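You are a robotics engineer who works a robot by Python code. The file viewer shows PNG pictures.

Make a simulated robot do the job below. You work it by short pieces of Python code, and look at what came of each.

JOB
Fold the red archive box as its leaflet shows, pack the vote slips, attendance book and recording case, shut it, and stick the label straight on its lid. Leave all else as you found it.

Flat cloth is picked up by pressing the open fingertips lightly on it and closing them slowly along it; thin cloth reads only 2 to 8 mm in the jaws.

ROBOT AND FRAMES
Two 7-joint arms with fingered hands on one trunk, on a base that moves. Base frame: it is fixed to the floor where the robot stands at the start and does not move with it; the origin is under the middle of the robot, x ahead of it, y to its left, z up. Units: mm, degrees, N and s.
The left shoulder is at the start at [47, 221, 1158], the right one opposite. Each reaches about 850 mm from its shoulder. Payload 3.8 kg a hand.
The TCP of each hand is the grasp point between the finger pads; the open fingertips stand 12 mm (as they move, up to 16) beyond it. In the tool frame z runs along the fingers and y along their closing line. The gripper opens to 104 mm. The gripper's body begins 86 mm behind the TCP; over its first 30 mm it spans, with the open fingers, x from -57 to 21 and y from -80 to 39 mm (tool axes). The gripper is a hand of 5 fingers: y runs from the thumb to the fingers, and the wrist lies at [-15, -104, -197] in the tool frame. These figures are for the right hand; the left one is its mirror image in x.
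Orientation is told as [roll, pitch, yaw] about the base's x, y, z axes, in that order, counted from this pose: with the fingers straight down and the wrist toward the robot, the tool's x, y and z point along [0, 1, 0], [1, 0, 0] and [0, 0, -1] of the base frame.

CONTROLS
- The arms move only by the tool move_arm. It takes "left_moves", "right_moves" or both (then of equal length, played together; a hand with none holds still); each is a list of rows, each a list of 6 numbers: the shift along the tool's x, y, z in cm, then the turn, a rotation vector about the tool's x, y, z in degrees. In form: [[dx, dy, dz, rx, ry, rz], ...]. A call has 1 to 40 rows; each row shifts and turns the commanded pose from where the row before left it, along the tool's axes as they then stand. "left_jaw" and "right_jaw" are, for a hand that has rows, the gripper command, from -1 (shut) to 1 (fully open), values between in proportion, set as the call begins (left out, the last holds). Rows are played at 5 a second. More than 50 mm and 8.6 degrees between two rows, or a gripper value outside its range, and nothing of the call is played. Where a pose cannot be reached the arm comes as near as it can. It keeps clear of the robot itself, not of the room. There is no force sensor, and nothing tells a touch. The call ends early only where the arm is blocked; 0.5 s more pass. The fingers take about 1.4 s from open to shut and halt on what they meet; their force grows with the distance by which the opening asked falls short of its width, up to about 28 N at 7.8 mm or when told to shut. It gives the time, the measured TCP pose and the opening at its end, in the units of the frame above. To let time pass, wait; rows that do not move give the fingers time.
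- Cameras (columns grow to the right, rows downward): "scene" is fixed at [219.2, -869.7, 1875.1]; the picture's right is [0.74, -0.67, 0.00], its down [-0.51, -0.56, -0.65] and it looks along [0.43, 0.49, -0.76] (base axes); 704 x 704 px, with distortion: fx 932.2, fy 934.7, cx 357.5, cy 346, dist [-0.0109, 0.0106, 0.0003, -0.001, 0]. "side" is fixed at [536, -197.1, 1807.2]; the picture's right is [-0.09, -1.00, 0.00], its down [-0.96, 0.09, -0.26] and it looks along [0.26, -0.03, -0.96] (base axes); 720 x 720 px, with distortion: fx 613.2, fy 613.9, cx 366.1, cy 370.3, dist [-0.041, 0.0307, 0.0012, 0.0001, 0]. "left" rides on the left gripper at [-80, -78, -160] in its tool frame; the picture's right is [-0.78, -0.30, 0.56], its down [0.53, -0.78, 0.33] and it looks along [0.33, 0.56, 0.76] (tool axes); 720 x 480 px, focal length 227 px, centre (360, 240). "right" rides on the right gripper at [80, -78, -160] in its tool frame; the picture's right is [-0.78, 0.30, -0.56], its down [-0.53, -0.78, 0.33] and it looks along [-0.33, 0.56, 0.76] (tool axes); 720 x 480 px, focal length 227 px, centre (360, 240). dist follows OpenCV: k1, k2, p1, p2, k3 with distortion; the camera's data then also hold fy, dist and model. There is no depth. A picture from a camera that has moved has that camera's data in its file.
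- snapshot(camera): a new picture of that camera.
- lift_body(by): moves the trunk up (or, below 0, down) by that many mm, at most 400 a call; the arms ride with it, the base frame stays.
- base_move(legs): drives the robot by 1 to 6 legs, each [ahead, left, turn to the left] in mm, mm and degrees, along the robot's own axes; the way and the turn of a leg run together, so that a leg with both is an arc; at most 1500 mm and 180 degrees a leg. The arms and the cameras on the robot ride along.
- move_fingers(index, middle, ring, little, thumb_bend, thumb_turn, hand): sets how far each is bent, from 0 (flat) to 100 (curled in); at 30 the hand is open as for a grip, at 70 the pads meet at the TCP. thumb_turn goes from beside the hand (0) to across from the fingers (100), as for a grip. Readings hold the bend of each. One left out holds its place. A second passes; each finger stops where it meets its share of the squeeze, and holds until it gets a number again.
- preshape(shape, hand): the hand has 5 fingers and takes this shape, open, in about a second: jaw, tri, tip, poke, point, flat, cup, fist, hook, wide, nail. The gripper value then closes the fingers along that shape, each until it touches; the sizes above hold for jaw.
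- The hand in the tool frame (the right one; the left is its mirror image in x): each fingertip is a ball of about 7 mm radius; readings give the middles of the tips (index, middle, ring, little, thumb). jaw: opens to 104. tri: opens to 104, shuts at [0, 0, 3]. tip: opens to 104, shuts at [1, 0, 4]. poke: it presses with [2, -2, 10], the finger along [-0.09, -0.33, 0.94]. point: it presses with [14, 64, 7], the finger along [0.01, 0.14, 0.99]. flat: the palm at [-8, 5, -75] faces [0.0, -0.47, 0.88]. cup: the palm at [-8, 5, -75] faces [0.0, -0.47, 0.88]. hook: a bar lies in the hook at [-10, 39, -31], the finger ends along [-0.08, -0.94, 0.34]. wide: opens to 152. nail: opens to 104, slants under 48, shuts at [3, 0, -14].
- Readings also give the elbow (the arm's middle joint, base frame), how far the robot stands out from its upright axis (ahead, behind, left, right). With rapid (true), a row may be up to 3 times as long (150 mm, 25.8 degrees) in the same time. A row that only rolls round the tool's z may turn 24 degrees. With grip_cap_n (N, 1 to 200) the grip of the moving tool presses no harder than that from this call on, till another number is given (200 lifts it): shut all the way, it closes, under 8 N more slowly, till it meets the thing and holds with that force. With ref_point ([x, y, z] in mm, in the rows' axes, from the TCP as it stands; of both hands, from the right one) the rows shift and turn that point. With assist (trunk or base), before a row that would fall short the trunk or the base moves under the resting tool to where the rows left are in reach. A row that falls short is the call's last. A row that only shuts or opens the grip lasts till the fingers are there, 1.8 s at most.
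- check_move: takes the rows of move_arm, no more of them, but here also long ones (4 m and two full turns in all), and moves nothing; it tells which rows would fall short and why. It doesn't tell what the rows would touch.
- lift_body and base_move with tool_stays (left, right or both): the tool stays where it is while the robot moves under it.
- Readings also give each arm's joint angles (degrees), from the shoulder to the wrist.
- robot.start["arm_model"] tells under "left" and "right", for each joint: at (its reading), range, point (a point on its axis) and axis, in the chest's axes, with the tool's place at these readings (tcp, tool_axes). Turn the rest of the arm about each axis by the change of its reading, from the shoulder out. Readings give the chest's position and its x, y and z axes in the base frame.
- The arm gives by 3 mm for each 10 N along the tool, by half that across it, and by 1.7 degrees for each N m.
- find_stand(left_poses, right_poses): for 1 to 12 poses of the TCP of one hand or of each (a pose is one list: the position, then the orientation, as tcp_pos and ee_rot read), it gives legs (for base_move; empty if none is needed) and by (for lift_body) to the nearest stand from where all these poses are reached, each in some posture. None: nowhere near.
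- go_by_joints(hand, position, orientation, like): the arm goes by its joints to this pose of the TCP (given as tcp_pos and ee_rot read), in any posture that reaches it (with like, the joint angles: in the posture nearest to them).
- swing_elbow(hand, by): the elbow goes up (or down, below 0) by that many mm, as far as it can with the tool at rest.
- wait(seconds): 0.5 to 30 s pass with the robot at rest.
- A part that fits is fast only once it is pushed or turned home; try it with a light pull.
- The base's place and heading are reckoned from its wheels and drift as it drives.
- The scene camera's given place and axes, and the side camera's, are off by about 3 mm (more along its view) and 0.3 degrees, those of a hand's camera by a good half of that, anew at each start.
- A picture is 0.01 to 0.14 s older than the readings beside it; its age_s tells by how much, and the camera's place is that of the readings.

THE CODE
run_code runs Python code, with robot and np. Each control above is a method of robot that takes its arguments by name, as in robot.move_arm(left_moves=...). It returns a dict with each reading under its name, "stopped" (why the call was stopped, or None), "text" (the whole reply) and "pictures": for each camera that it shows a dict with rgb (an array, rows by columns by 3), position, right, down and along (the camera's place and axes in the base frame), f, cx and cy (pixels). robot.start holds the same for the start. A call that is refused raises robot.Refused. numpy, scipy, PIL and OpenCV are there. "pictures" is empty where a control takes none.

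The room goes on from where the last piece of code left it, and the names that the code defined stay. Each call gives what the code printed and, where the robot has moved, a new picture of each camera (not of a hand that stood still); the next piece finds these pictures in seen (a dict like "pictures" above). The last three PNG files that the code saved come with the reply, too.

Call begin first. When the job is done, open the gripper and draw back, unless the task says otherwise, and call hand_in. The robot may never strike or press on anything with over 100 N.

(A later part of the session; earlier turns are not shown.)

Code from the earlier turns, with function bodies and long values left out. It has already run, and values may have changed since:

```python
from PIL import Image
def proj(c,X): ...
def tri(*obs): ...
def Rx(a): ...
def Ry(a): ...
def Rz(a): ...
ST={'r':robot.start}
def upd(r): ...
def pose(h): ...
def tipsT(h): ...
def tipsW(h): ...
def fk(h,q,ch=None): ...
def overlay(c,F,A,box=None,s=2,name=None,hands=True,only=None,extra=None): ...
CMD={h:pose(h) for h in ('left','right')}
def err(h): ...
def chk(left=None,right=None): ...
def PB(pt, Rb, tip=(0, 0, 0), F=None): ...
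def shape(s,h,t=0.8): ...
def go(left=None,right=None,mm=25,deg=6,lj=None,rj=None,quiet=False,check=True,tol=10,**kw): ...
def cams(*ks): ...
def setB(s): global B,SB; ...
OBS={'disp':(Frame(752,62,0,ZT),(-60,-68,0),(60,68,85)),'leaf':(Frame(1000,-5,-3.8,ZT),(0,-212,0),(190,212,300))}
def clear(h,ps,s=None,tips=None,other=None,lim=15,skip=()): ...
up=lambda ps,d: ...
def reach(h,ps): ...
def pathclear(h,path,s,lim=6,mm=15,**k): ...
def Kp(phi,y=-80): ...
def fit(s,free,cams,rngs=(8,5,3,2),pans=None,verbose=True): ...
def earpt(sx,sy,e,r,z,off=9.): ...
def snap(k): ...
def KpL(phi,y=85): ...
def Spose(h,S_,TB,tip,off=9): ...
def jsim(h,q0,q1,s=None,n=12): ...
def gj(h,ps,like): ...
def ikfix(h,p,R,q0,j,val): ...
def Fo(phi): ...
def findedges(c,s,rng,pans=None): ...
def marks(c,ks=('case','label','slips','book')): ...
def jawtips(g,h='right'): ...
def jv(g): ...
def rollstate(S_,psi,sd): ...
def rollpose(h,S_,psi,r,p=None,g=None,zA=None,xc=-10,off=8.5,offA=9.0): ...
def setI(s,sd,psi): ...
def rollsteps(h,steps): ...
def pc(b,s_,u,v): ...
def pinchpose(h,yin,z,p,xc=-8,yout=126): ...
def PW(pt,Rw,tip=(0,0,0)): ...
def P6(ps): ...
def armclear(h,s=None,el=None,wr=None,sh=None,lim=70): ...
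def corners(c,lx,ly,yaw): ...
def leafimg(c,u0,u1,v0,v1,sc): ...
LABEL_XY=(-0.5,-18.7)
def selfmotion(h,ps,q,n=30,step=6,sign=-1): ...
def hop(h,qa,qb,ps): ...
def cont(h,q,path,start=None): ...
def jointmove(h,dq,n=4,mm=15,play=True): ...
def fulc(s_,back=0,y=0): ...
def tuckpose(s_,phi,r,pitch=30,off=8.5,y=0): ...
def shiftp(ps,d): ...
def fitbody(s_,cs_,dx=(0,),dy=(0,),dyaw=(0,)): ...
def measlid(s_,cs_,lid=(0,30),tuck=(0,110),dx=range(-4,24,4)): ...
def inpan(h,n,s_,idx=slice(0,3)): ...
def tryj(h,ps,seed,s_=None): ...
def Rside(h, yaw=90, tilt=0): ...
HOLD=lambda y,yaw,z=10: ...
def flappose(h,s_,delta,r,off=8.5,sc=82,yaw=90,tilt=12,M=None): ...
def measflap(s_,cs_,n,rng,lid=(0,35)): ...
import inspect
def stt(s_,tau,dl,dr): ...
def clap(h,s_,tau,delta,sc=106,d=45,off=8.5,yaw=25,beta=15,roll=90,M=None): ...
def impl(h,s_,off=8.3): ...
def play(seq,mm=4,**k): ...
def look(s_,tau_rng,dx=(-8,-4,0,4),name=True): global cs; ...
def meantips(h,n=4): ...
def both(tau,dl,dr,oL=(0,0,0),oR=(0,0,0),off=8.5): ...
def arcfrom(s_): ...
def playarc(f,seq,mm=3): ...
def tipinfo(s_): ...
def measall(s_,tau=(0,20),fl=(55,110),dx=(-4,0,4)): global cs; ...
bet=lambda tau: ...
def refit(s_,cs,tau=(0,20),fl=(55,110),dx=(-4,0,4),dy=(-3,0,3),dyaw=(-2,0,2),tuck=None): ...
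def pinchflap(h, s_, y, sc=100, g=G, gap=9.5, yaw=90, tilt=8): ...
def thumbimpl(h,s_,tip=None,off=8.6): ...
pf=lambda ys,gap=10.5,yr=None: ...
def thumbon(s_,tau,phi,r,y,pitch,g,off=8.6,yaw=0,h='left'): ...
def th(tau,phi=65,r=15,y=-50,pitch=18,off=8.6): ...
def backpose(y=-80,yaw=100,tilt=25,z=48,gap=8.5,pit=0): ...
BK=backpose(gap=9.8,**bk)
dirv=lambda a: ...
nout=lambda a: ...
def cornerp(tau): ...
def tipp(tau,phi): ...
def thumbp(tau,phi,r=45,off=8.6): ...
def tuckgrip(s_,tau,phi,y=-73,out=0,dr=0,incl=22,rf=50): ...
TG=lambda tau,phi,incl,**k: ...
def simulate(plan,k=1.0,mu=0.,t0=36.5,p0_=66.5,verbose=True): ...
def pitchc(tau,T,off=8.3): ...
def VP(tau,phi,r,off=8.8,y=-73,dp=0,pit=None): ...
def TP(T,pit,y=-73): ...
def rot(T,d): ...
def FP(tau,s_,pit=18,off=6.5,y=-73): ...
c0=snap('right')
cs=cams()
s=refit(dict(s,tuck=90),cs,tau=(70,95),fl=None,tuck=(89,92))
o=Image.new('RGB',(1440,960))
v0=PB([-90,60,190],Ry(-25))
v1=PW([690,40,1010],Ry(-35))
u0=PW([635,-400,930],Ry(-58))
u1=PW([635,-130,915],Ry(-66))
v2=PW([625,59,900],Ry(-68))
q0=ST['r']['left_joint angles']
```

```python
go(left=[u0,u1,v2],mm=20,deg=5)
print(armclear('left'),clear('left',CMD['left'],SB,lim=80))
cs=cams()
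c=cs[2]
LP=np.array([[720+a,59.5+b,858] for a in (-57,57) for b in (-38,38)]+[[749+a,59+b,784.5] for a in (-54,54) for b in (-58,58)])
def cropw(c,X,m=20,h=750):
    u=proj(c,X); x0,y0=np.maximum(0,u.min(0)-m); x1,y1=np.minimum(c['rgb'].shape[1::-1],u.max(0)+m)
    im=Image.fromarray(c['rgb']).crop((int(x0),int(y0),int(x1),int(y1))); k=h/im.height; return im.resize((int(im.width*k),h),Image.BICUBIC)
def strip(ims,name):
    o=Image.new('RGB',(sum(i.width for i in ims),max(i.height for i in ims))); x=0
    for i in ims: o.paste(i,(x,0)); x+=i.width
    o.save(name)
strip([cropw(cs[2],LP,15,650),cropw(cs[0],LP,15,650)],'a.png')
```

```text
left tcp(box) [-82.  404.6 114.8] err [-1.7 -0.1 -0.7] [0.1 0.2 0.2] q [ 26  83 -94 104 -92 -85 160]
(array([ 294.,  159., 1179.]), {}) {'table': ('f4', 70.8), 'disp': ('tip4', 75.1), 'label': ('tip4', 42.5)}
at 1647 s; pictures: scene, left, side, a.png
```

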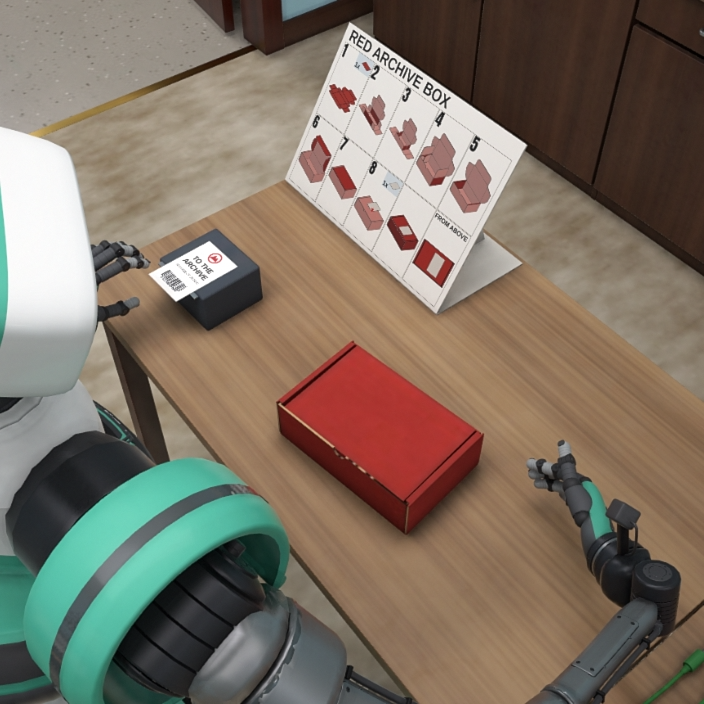

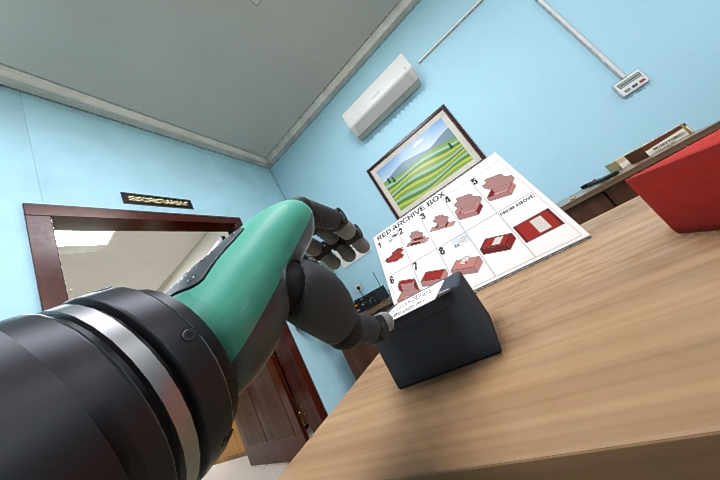

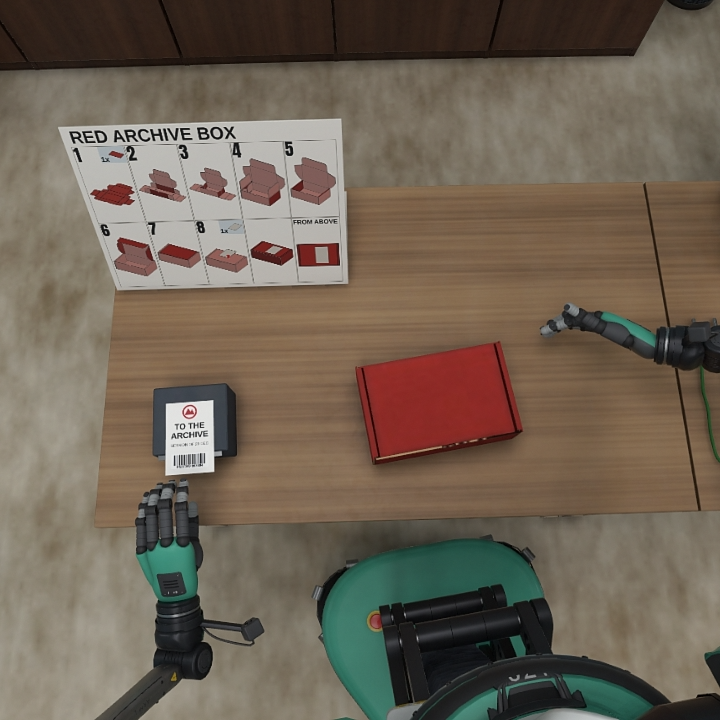

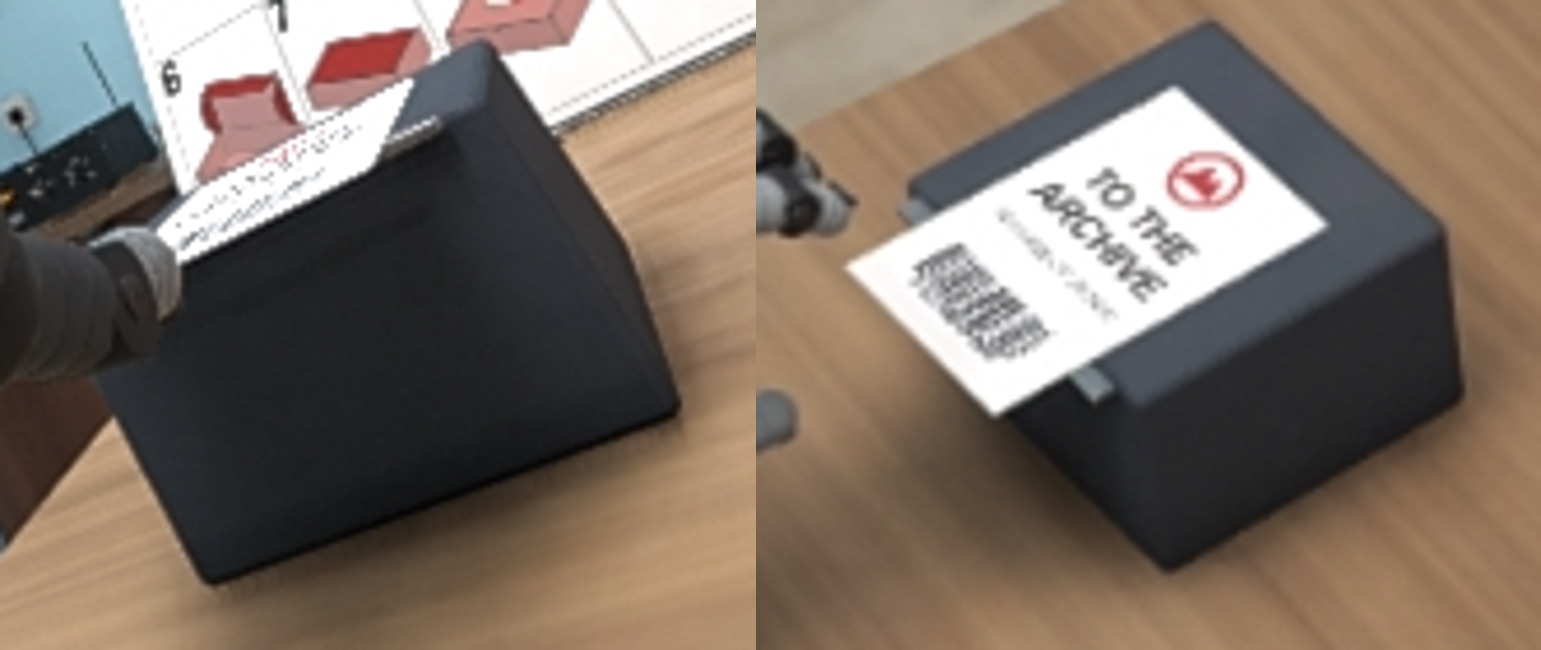

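```python
import cv2
from scipy.ndimage import map_coordinates
def whiteedges(c,Q,rng=3.0,n=24,trim=0.08):
    # Q: 4 image corners (approx). returns per-edge subpixel points where bright (inside) falls to darker
    g=c['rgb'].astype(float).min(2); ctr=Q.mean(0); out=[]
    for a,b in zip(Q,np.roll(Q,-1,0)):
        d=(b-a)/np.linalg.norm(b-a); nn=np.array([d[1],-d[0]]); nn*=np.sign(nn@((a+b)/2-ctr)); pts=[]
        for t in np.linspace(trim,1-trim,n):
            p=a+(b-a)*t; ts=np.arange(-rng,rng+.01,.1); X=p+ts[:,None]*nn
            v=map_coordinates(g,[X[:,1],X[:,0]],order=1); hi,lo=v[:8].max(),v[-8:].mean()
            if hi<170 or hi-lo<60: continue
            k=np.where(v>(hi+lo)/2)[0].max(); pts.append(X[k])
        out.append(np.array(pts))
    return out
def quad(c,Q,it=2,**k):
    for _ in range(it):
        E=whiteedges(c,Q,**k); Ls=[]
        for e,a,b in zip(E,Q,np.roll(Q,-1,0)):
            if len(e)<4: e=np.array([a,b])
            vx,vy,x0,y0=cv2.fitLine(e.astype(np.float32),cv2.DIST_HUBER,0.3,.01,.01).ravel(); Ls.append(np.array([vy,-vx,vx*y0-vy*x0]))
        Q=np.array([(lambda h:h[:2]/h[2])(np.cross(Ls[i-1],Ls[i])) for i in range(4)])
    return Q,[len(e) for e in E]
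LF=OBS['label'][0]; LC0=np.array([LF.w([a,b,73]) for a,b in ((-56.5,-37.5),(-56.5,37.5),(56.5,37.5),(56.5,-37.5))])
Qs=[quad(c,proj(c,LC0)) for c in cs[:2]]; print([q[1] for q in Qs])
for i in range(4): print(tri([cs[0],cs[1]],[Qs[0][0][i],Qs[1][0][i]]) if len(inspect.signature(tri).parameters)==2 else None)
print(proj(cs[2],LC0))
im=Image.fromarray(cs[0]['rgb']).crop((330,180,470,310)).resize((840,780),Image.LANCZOS)
im2=Image.fromarray(cs[1]['rgb']).crop((195,210,350,292)).resize((1240,656),Image.LANCZOS)
strip([im,im2],'a.png')
overlay(cs[2],None,None,(370,260,490,350),8,'b.png',extra=LC0)
```

```text
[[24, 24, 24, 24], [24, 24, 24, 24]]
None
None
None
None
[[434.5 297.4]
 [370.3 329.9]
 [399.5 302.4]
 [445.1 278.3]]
at 1647 s; pictures: b.png
```

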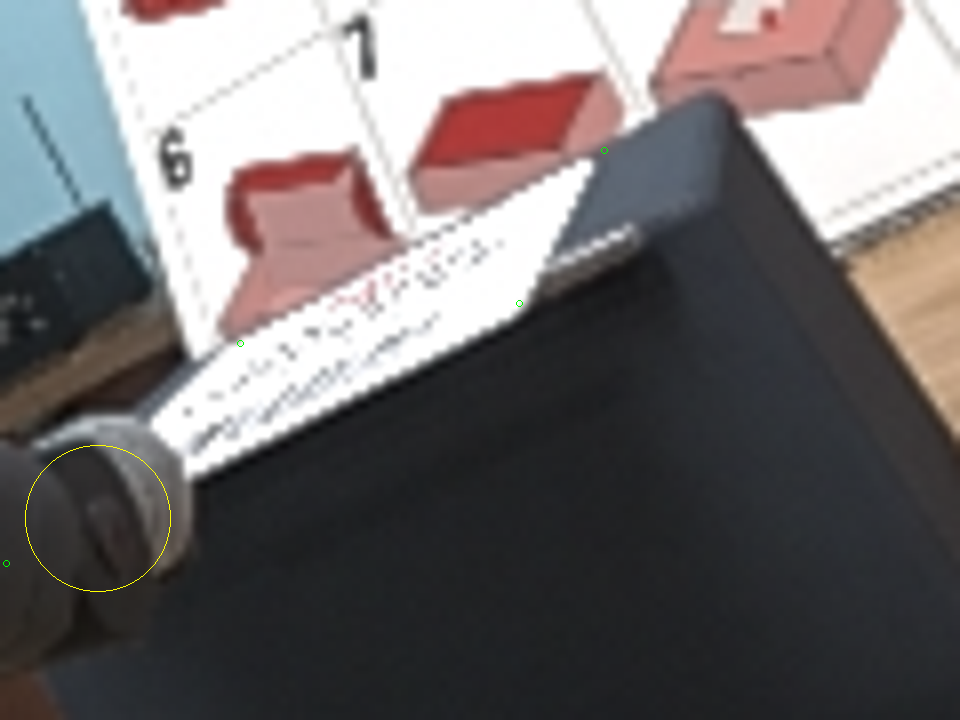

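```python
LC=[]
for i in range(4):
    X,e=tri((cs[0],Qs[0][0][i]),(cs[1],Qs[1][0][i])); LC.append(X); print(X,e)
LC=np.array(LC); print(np.linalg.norm(LC-np.roll(LC,-1,0),axis=1))
print(tri((cs[0],Qs[0][0][0]),(cs[1],Qs[1][0][0]),(cs[2],np.array([370+523/8-.5,260+308/8-.5]))))
print(tri((cs[0],Qs[0][0][3]),(cs[1],Qs[1][0][3]),(cs[2],np.array([370+596/8-.5,260+156/8-.5]))))
im=Image.fromarray(cs[0]['rgb']).crop((340,170,475,305)).resize((750,750),Image.LANCZOS)
im2=Image.fromarray(cs[1]['rgb']).crop((195,210,350,292)).resize((1000,529),Image.LANCZOS)
strip([im,im2],'c.png')
```

```text
[662.7  22.9 856.8] [0.2, 0.2]
[663.9  98.3 857.7] [0.2, 0.2]
[776.9  96.  858.3] [0.2, 0.2]
[776.   21.1 857.1] [0.1, 0.1]
[ 75.4 113.   74.9 113.3]
(array([662.7,  23.2, 856.8]), [0.1, 0.3, 0.3])
(array([776. ,  21.7, 857. ]), [0.4, 0.5, 0.9])
at 1647 s; pictures: c.png
```

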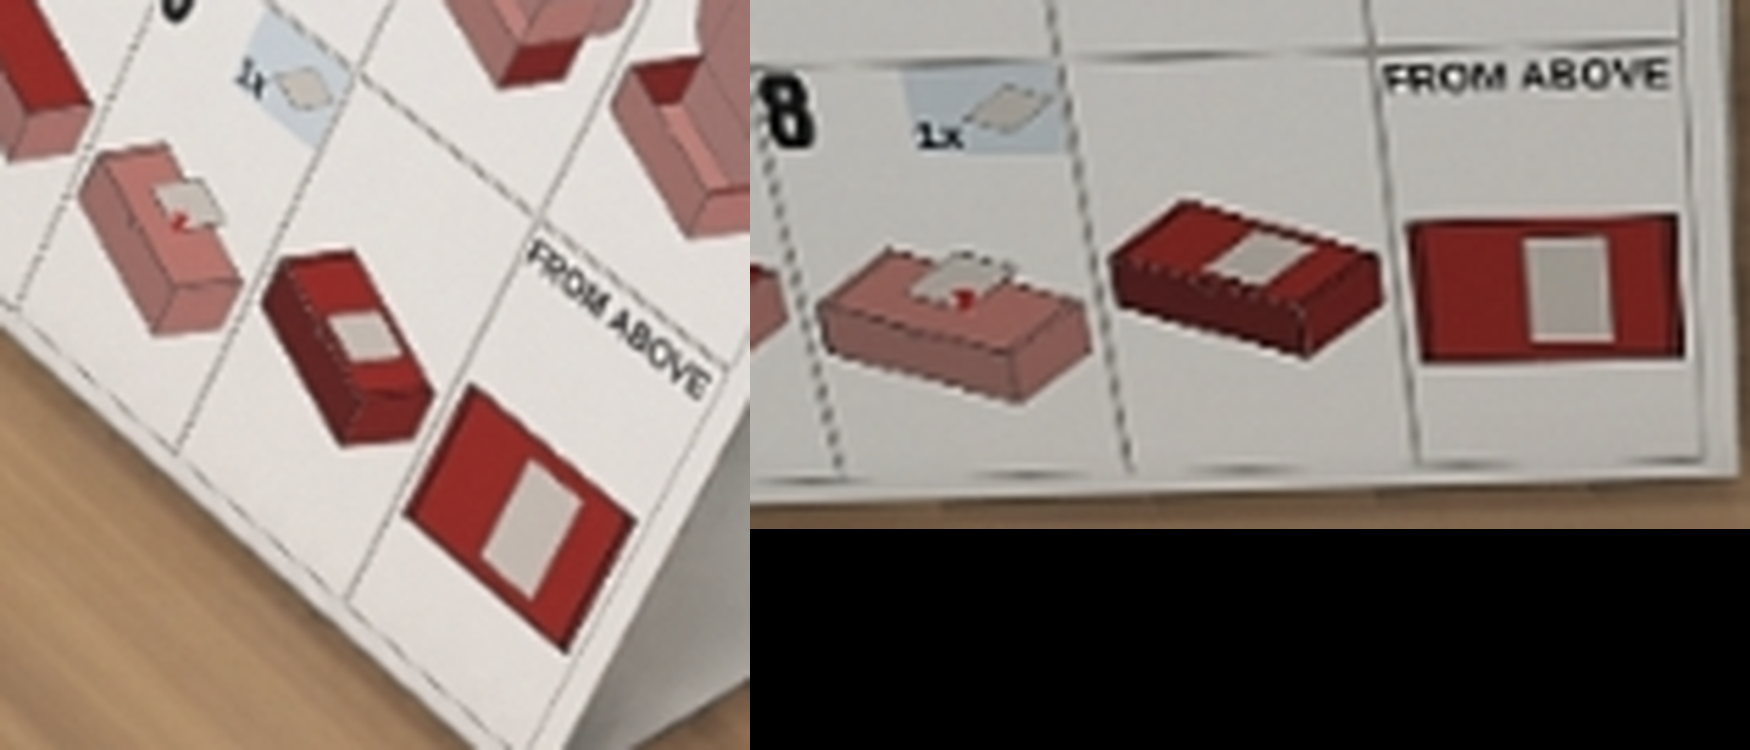

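```python
shape('tri','left',0.6)
go(left=CMD['left'],lj=-1,quiet=True); upd(robot.wait(seconds=1.5)); TS=meantips('left',3); print(TS,ST['r']['left_finger_gap'])
go(left=CMD['left'],lj=jv(20),quiet=True); upd(robot.wait(seconds=1.0)); TO=meantips('left',2); print(TO)
LY=-1.0; LN=(LC[0]+LC[1])/2; print(LN)
GP=(TS[:2].mean(0)*[0,1,1]+TS[4]*[0,1,1])/2; print(GP)
def LG(d,p,dz=0): return PW(LN+Rz(LY)@np.array([d,0,dz]),Rz(LY)@Ry(-p),GP)
for p in (74,78,82,86):
    ps=LG(11,p); q,e=cont('left',ST['r']['left_joint angles'],[ps])
    print(p,round(reach('left',ps)),clear('left',ps,SB,tips=TO,lim=40),np.round(q),round(e,1))
chk(left=[LG(-20,80),LG(11,80),LG(-40,80,20)])
```

```text
[[ -8.1  38.4   5.4]
 [  9.2  -5.   -0.7]
 [ 24.6  -6.7 -56.8]
 [ 36.2  -7.4 -63.7]
 [ -3.8   8.3  -2.5]] 10.8
[[ -8.1  20.1   4.1]
 [  9.4  19.7   3.6]
 [ 24.7  -6.7 -54.7]
 [ 36.4  -7.5 -62.4]
 [  0.2 -21.    2.5]]
[663.3  60.6 857.2]
[ 0.  12.5 -0.1]
74 511 {'table': ('f4', 22.1), 'disp': ('tip0', 10.9), 'label': ('tip1', -1.8)} [ 27.  65. -93.  81. -94. -89. 167.] 0.0
78 526 {'table': ('f4', 17.4), 'disp': ('tip0', 11.5), 'label': ('tip1', -1.4)} [ 26.  62. -92.  76. -95. -93. 168.] 0.0
82 541 {'table': ('f4', 12.9), 'disp': ('tip0', 12.1), 'label': ('tip1', -1.1)} [ 26.  58. -92.  70. -95. -97. 170.] 0.0
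86 555 {'table': ('f4', 8.6), 'disp': ('tip0', 12.7), 'label': ('tip1', -0.8)} [  31.   55. -100.   66.  -91. -103.  170.] 3.1
every row is in reach
left fingertips at the last pose, as now bent (base frame): [[626.0, 52.0, 883.0], [627.0, 70.0, 883.0], [564.0, 87.0, 867.0], [557.0, 98.0, 867.0], [618.0, 61.0, 843.0]]
at 1663 s; pictures: scene, left, side
```

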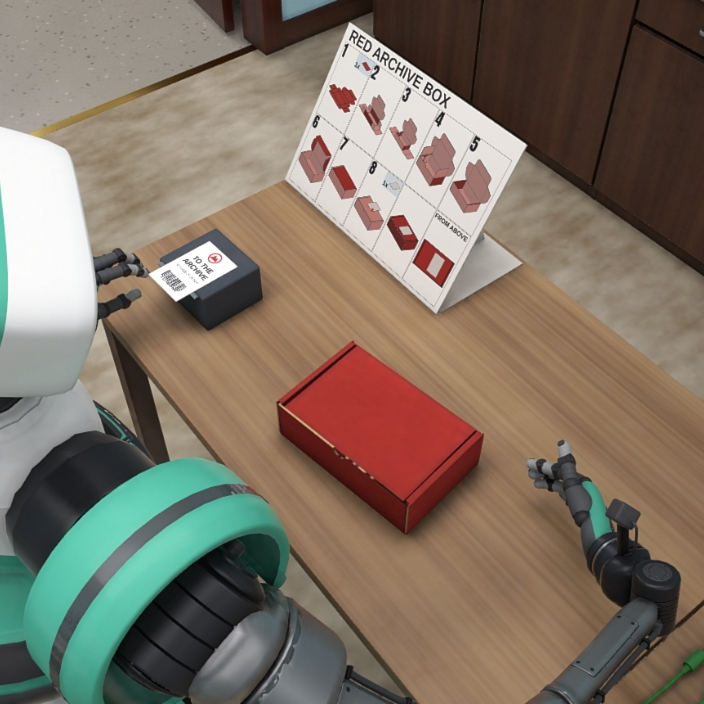

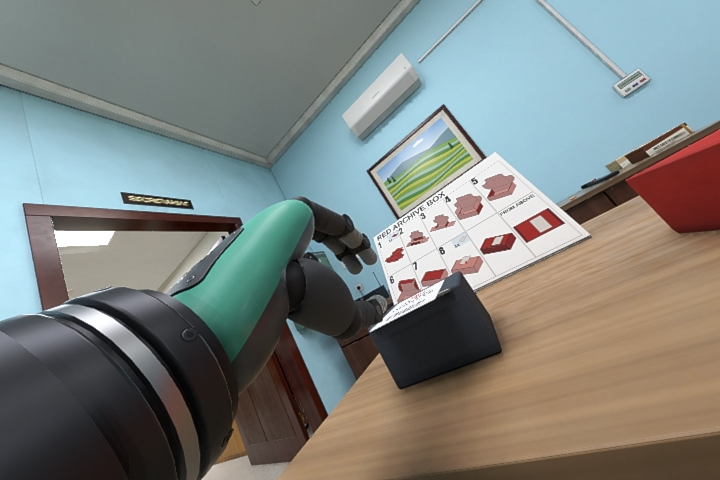

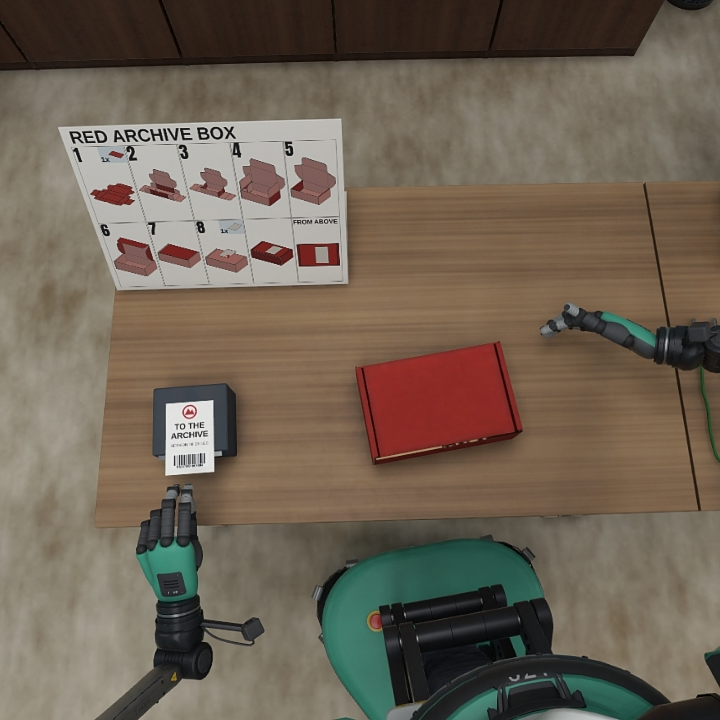

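```python
def closetest(cap,n=5):
    go(left=CMD['left'],lj=-1,grip_cap_n=cap,quiet=True)
    for i in range(n):
        r=upd(robot.wait(seconds=0.6)); print(cap,np.round(tipsT('left')[[0,1,2,4]]).astype(int).tolist(),r['left_finger_gap'])
    c=snap('left')
    go(left=CMD['left'],lj=jv(20),quiet=True); upd(robot.wait(seconds=1.0))
    return Image.fromarray(c['rgb']).crop((280,180,440,360)).resize((480,540),Image.BICUBIC)
ims=[closetest(8)]
shape('jaw','left',0.8); go(left=CMD['left'],lj=jv(20),quiet=True); upd(robot.wait(seconds=1.0))
ims.append(closetest(8)); ims.append(closetest(16))
strip(ims,'a.png')
```

```text
8 [[-8, 4, 4], [9, 4, 4], [25, -7, -62], [0, -2, 3]] 0.0
8 [[-8, 4, 4], [9, 4, 4], [25, -6, -65], [0, -2, 3]] 0.0
8 [[-8, 4, 4], [9, 4, 4], [25, -4, -66], [0, -2, 3]] 0.0
8 [[-8, 4, 4], [9, 4, 4], [25, -4, -66], [0, -2, 3]] 0.0
8 [[-8, 4, 4], [9, 4, 4], [25, -4, -66], [0, -2, 3]] 0.0
8 [[-6, 5, 4], [11, 3, 3], [27, 4, 0], [1, -4, 2]] 0.2
8 [[-6, 5, 4], [11, 3, 3], [27, 4, 0], [1, -4, 2]] 0.2
8 [[-6, 5, 4], [11, 3, 3], [27, 4, 0], [1, -4, 2]] 0.2
8 [[-6, 5, 4], [11, 3, 3], [27, 4, 0], [1, -4, 2]] 0.2
8 [[-6, 5, 4], [11, 3, 3], [27, 4, 0], [1, -4, 2]] 0.2
16 [[-4, 5, 5], [11, 3, 3], [28, 4, -1], [1, -2, 2]] 0.0
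16 [[-4, 5, 5], [11, 3, 3], [28, 4, -1], [1, -2, 2]] 0.0
16 [[-4, 5, 5], [11, 3, 3], [28, 4, -1], [1, -2, 2]] 0.0
16 [[-4, 5, 5], [11, 3, 3], [28, 4, -1], [1, -2, 2]] 0.0
16 [[-4, 5, 5], [11, 3, 3], [28, 4, -1], [1, -2, 2]] 0.0
at 1688 s; pictures: scene, side, a.png
```

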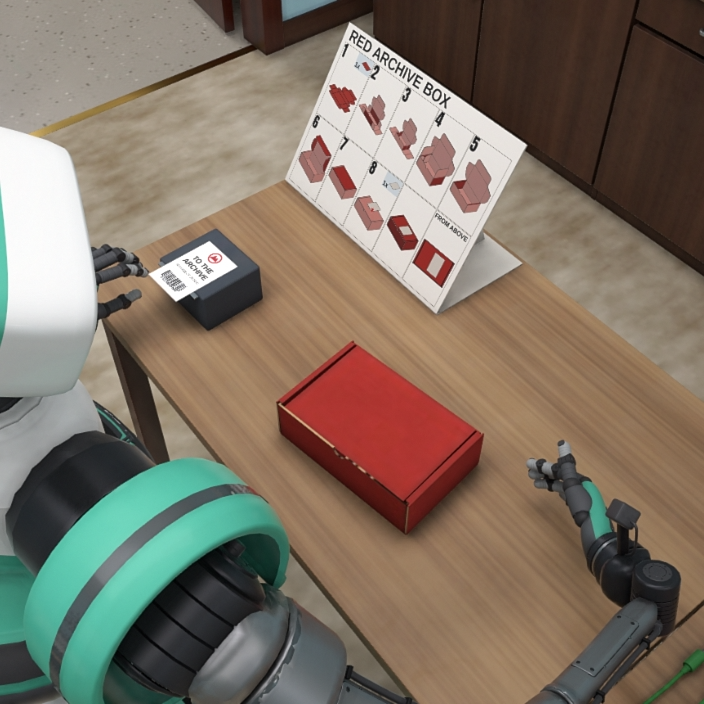

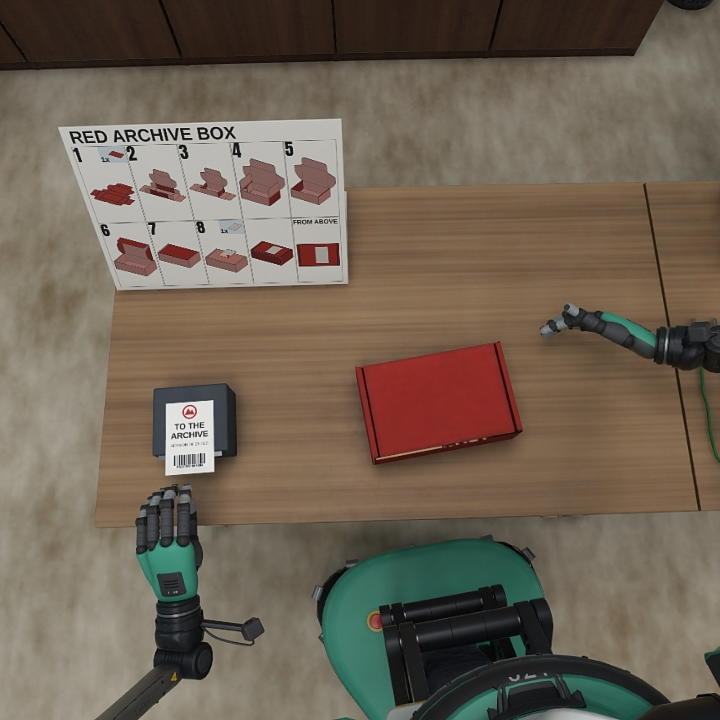

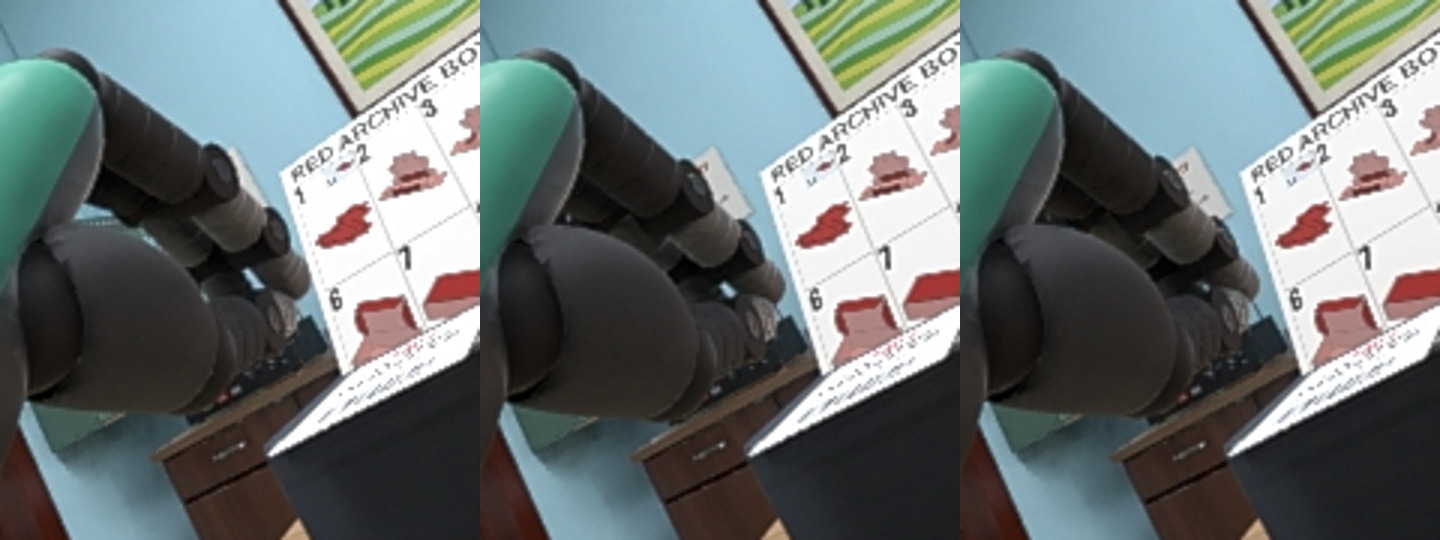

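```python
shape('tri','left',0.8); go(left=CMD['left'],lj=jv(20),quiet=True); upd(robot.wait(seconds=1.0)); TO=tipsT('left'); print(TO)
upd(robot.swing_elbow(hand='left',by=-80)); print(ST['r']['left_joint angles'],err('left'),armclear('left'))
GP=np.array([0,0,3.3])
P=[LG(-35,78),LG(-8,78)]
pathclear('left',P+[LG(11,78)],SB,lim=25)
go(left=P,mm=10,deg=3)
cs=cams('scene','side','left')
print(tipsW('left'))
strip([overlay(cs[2],None,None,(300,220,480,360),5,extra=LC),overlay(cs[0],None,None,(110,220,270,340),5,extra=LC)],'a.png')
```

```text
[[ -8.9  20.1   4.6]
 [  8.7  19.8   2.7]
 [ 25.2  -6.7 -55.4]
 [ 36.2  -7.9 -61.9]
 [  0.2 -20.6   2.7]]
[-46.1, 53.2, 0.0, 104.2, -124.7, -55.6, 170.0] (array([-2.3,  0.3, -1.4]), array([0.1, 0.2, 0.4])) (array([ 163.,   93., 1100.]), {})
path {'label': ('tip0', 11.7), 'disp': ('tip4', 19.1)} reach 452 514
left tcp(box) [-57.1 405.6  71.2] err [-3.9  1.7 -2.2] [ 0.2 -0.1  0.2] q [ -16   55  -32   81 -122  -76  173]
[[656.5  53.  874.4]
 [654.8  70.6 874.6]
 [592.8  88.1 860.7]
 [586.3  99.2 860.9]
 [646.4  62.4 835. ]]
at 1698 s; pictures: scene, left, side, a.png
```

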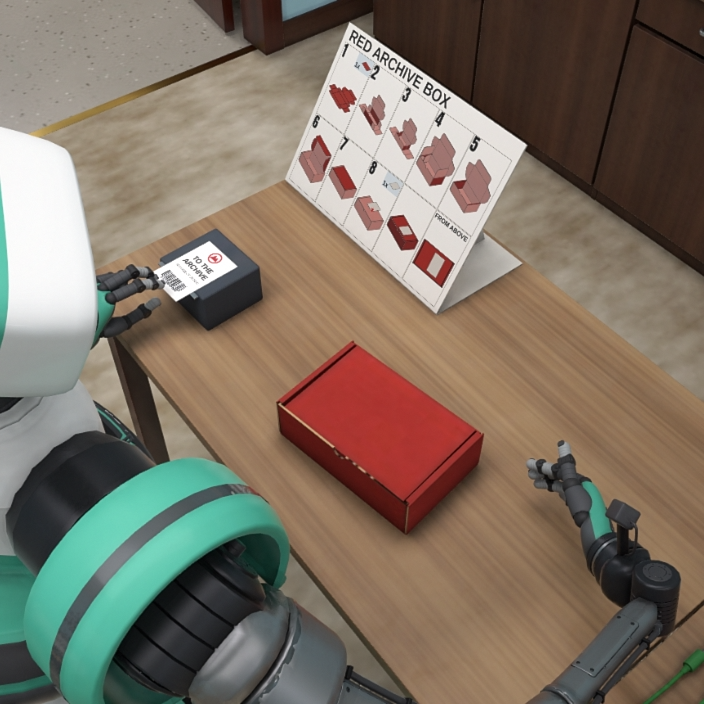

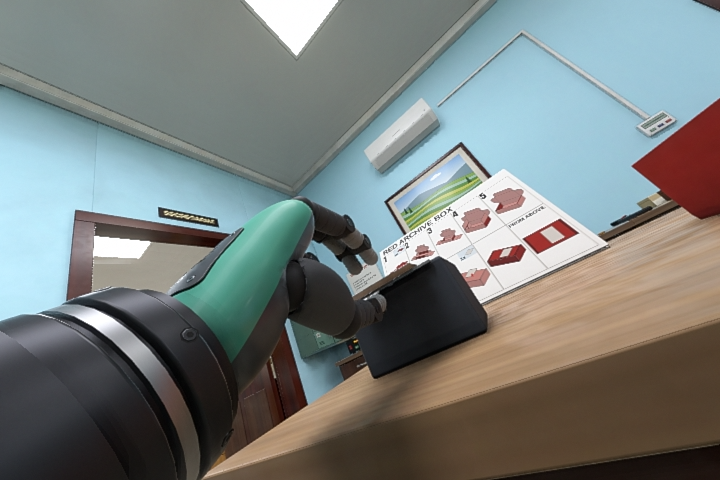

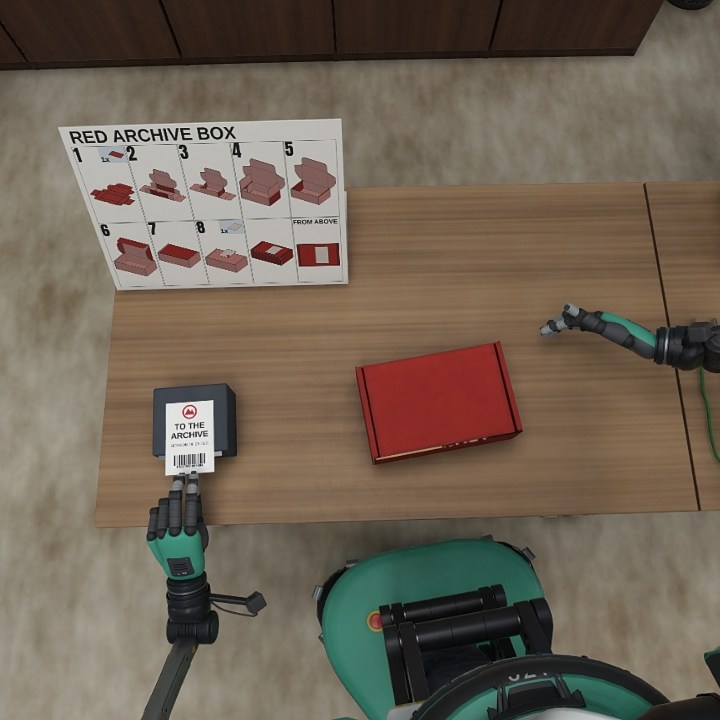

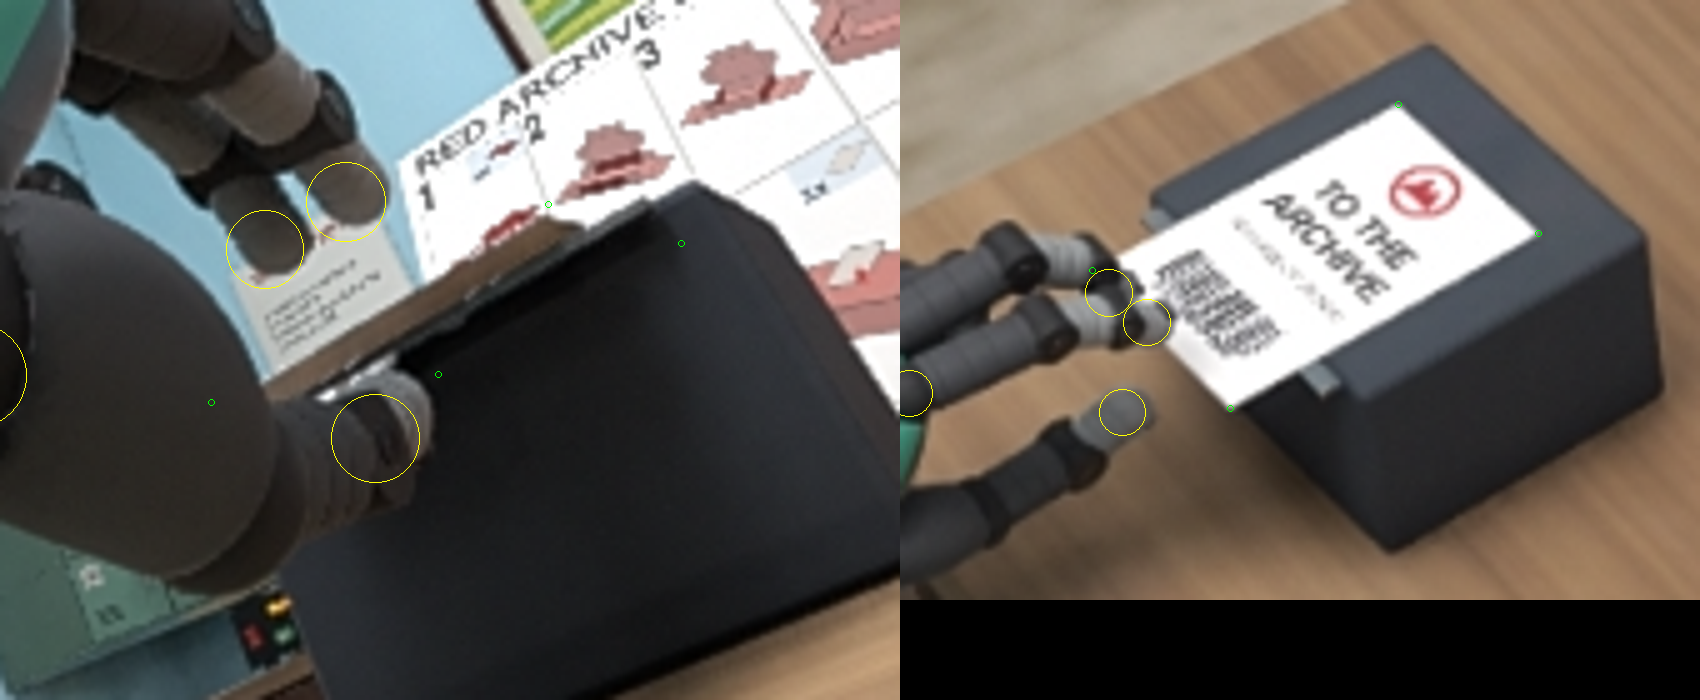

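```python
def LG(d,p,dz=0,yaw=0): return PW(LN+Rz(LY)@np.array([d,0,dz]),Rz(LY+yaw)@Ry(-p),GP)
q0=np.array(ST['r']['left_joint angles'])
for p in (74,78):
  for yaw in (-20,-10,0,10):
    ps=LG(11,p,yaw=yaw); q,e=cont('left',q0,[ps]); print(p,yaw,np.round(q),round(e,1),round(reach('left',ps)),clear('left',ps,SB,tips=TO,lim=25))
```

```text
74 -20 [  65.   63. -142.   80.  -90.  -98.  170.] 30.4 541 {'disp': ('tip1', 19.1), 'label': ('f2', 7.3)}
74 -10 [  50.   66. -122.   81.  -91.  -94.  170.] 10.6 519 {'disp': ('tip1', 19.8), 'label': ('tip0', 11.2)}
74 0 [ -12.   59.  -37.   84. -116.  -71.  170.] 0.1 500 {'disp': ('tip0', 19.3), 'label': ('tip0', 11.2)}
74 10 [ -18.   52.  -29.   89. -113.  -68.  159.] 0.0 485 {'disp': ('tip0', 18.5), 'label': ('tip0', 11.2)}
78 -20 [  60.   61. -139.   77.  -90. -101.  170.] 33.1 554 {'disp': ('tip4', 18.8), 'label': ('f2', 6.2)}
78 -10 [  48.   64. -121.   78.  -91.  -98.  170.] 13.2 532 {'disp': ('tip4', 19.0), 'label': ('f2', 10.9)}
78 0 [  -4.   59.  -48.   80. -113.  -79.  170.] 0.3 514 {'disp': ('tip4', 19.1), 'label': ('tip0', 11.7)}
78 10 [ -15.   49.  -30.   84. -116.  -72.  162.] 0.0 500 {'disp': ('tip4', 19.1), 'label': ('tip0', 11.7)}
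at 1698 s; pictures: none, as the robot has not moved
```

```python
LGk=dict(yaw=3)
go(left=LG(-6,76,**LGk),mm=5,deg=1.5)
go(left=LG(11,76,**LGk),mm=4)
e=pose('left')[0]-CMD['left'][0]; print(e)
go(left=(CMD['left'][0]-e+np.array([0,0,-1.0]),CMD['left'][1]),mm=3)
cs=cams('scene','side','left')
print(tipsW('left'),pose('left')[0]+pose('left')[1]@GP)
strip([overlay(cs[2],None,None,(300,220,480,360),5,extra=LC),overlay(cs[0],None,None,(110,220,270,340),5,extra=LC)],'a.png')
```

```text
left tcp(box) [-52.1 404.8  73. ] err [-1.   1.3 -0.5] [0.3 0.1 0.1] q [ -18   56  -31   85 -118  -73  168]
left tcp(box) [-36.7 402.6  71.9] err [-2.4  1.  -1.6] [0.4 0.1 0.3] q [ -15   54  -31   83 -119  -71  169]
[-2.5  0.8 -1.6]
left tcp(box) [-34.6 402.2  74.3] err [-2.7  1.7  0.1] [0.3 0.1 0.1] q [ -15   54  -31   83 -119  -71  168]
[[680.4  52.3 877.1]
 [677.8  69.9 877.4]
 [614.5  84.2 865.9]
 [607.5  94.9 866.4]
 [668.3  61.2 838.2]] [673.9  61.1 858. ]
at 1701 s; pictures: scene, left, side, a.png
```

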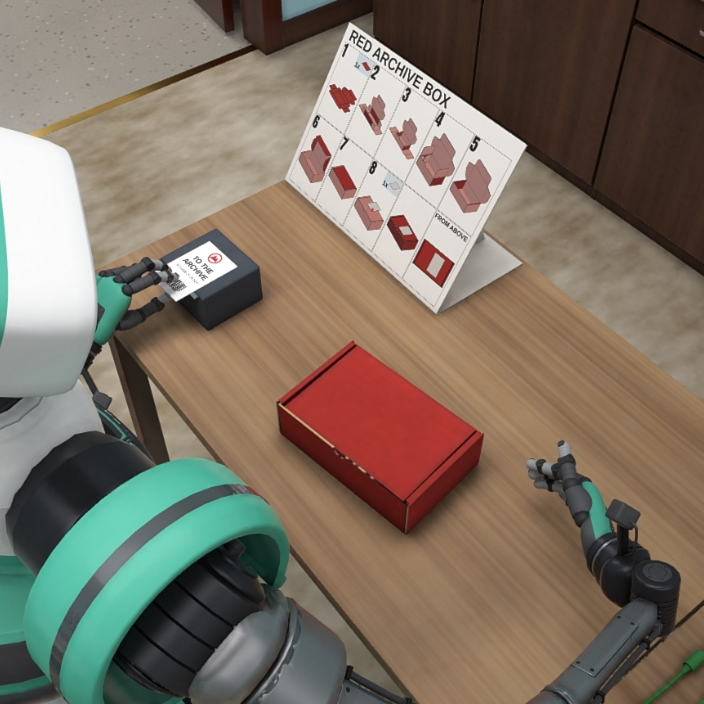

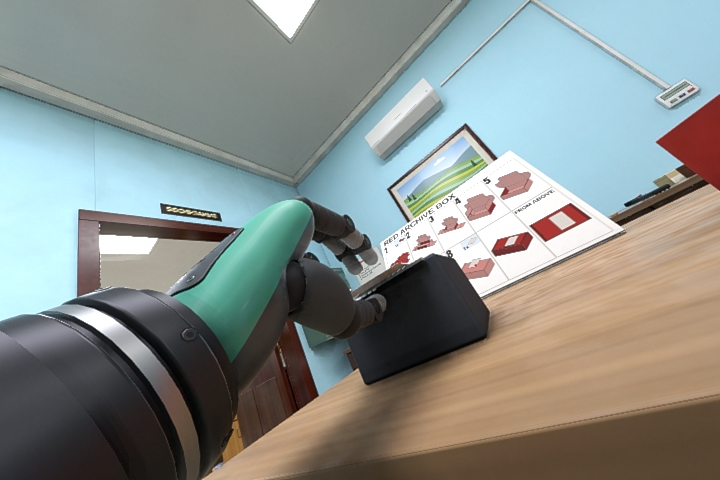

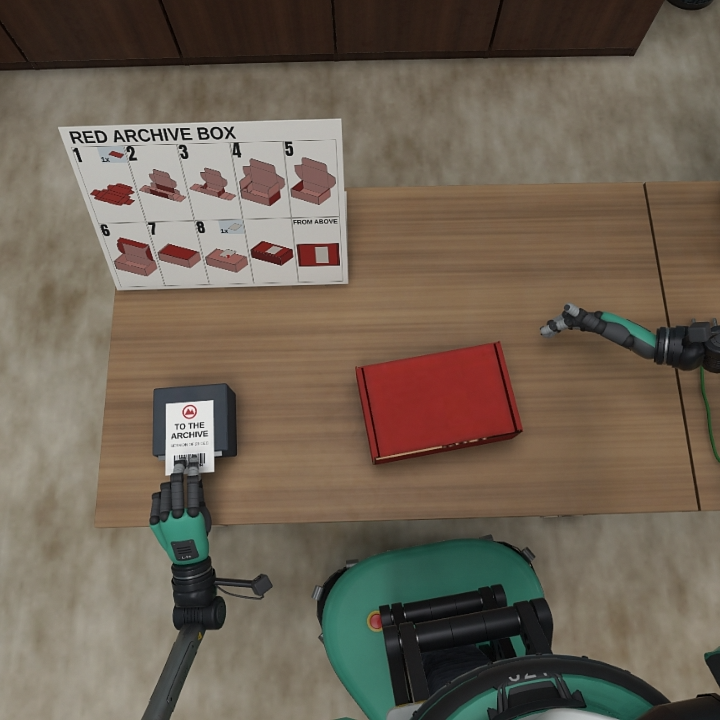

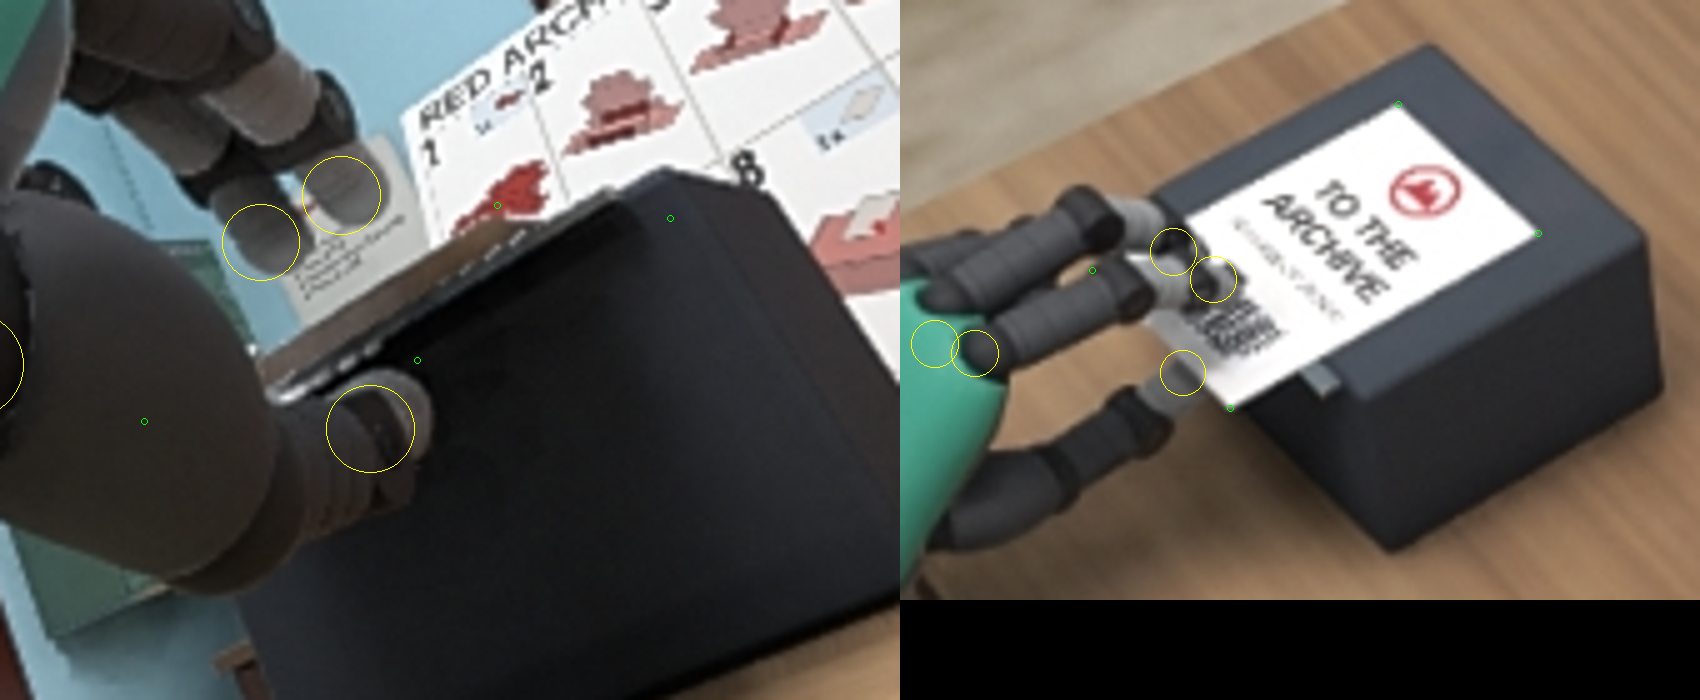

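```python
go(left=up(CMD['left'],-1.5),mm=3,quiet=True)
go(left=CMD['left'],lj=-1,grip_cap_n=8,quiet=True); upd(robot.wait(seconds=1.0))
print(tipsT('left'),ST['r']['left_finger_gap'],err('left'))
cs=cams('scene','side','left')
strip([overlay(cs[2],None,None,(300,220,480,360),5,extra=LC),overlay(cs[0],None,None,(110,220,270,340),5,extra=LC)],'a.png')
```

```text
[[ -9.7   2.7   3.4]
 [  8.5   3.8   2.9]
 [ 24.8  -5.5 -64.9]
 [ 36.9  -6.  -70. ]
 [ -0.2  -8.    2.9]] 0.0 (array([-1.4,  0.3,  1.6]), array([ 0.2, -0.1, -0.1]))
at 1704 s; pictures: scene, left, side, a.png
```

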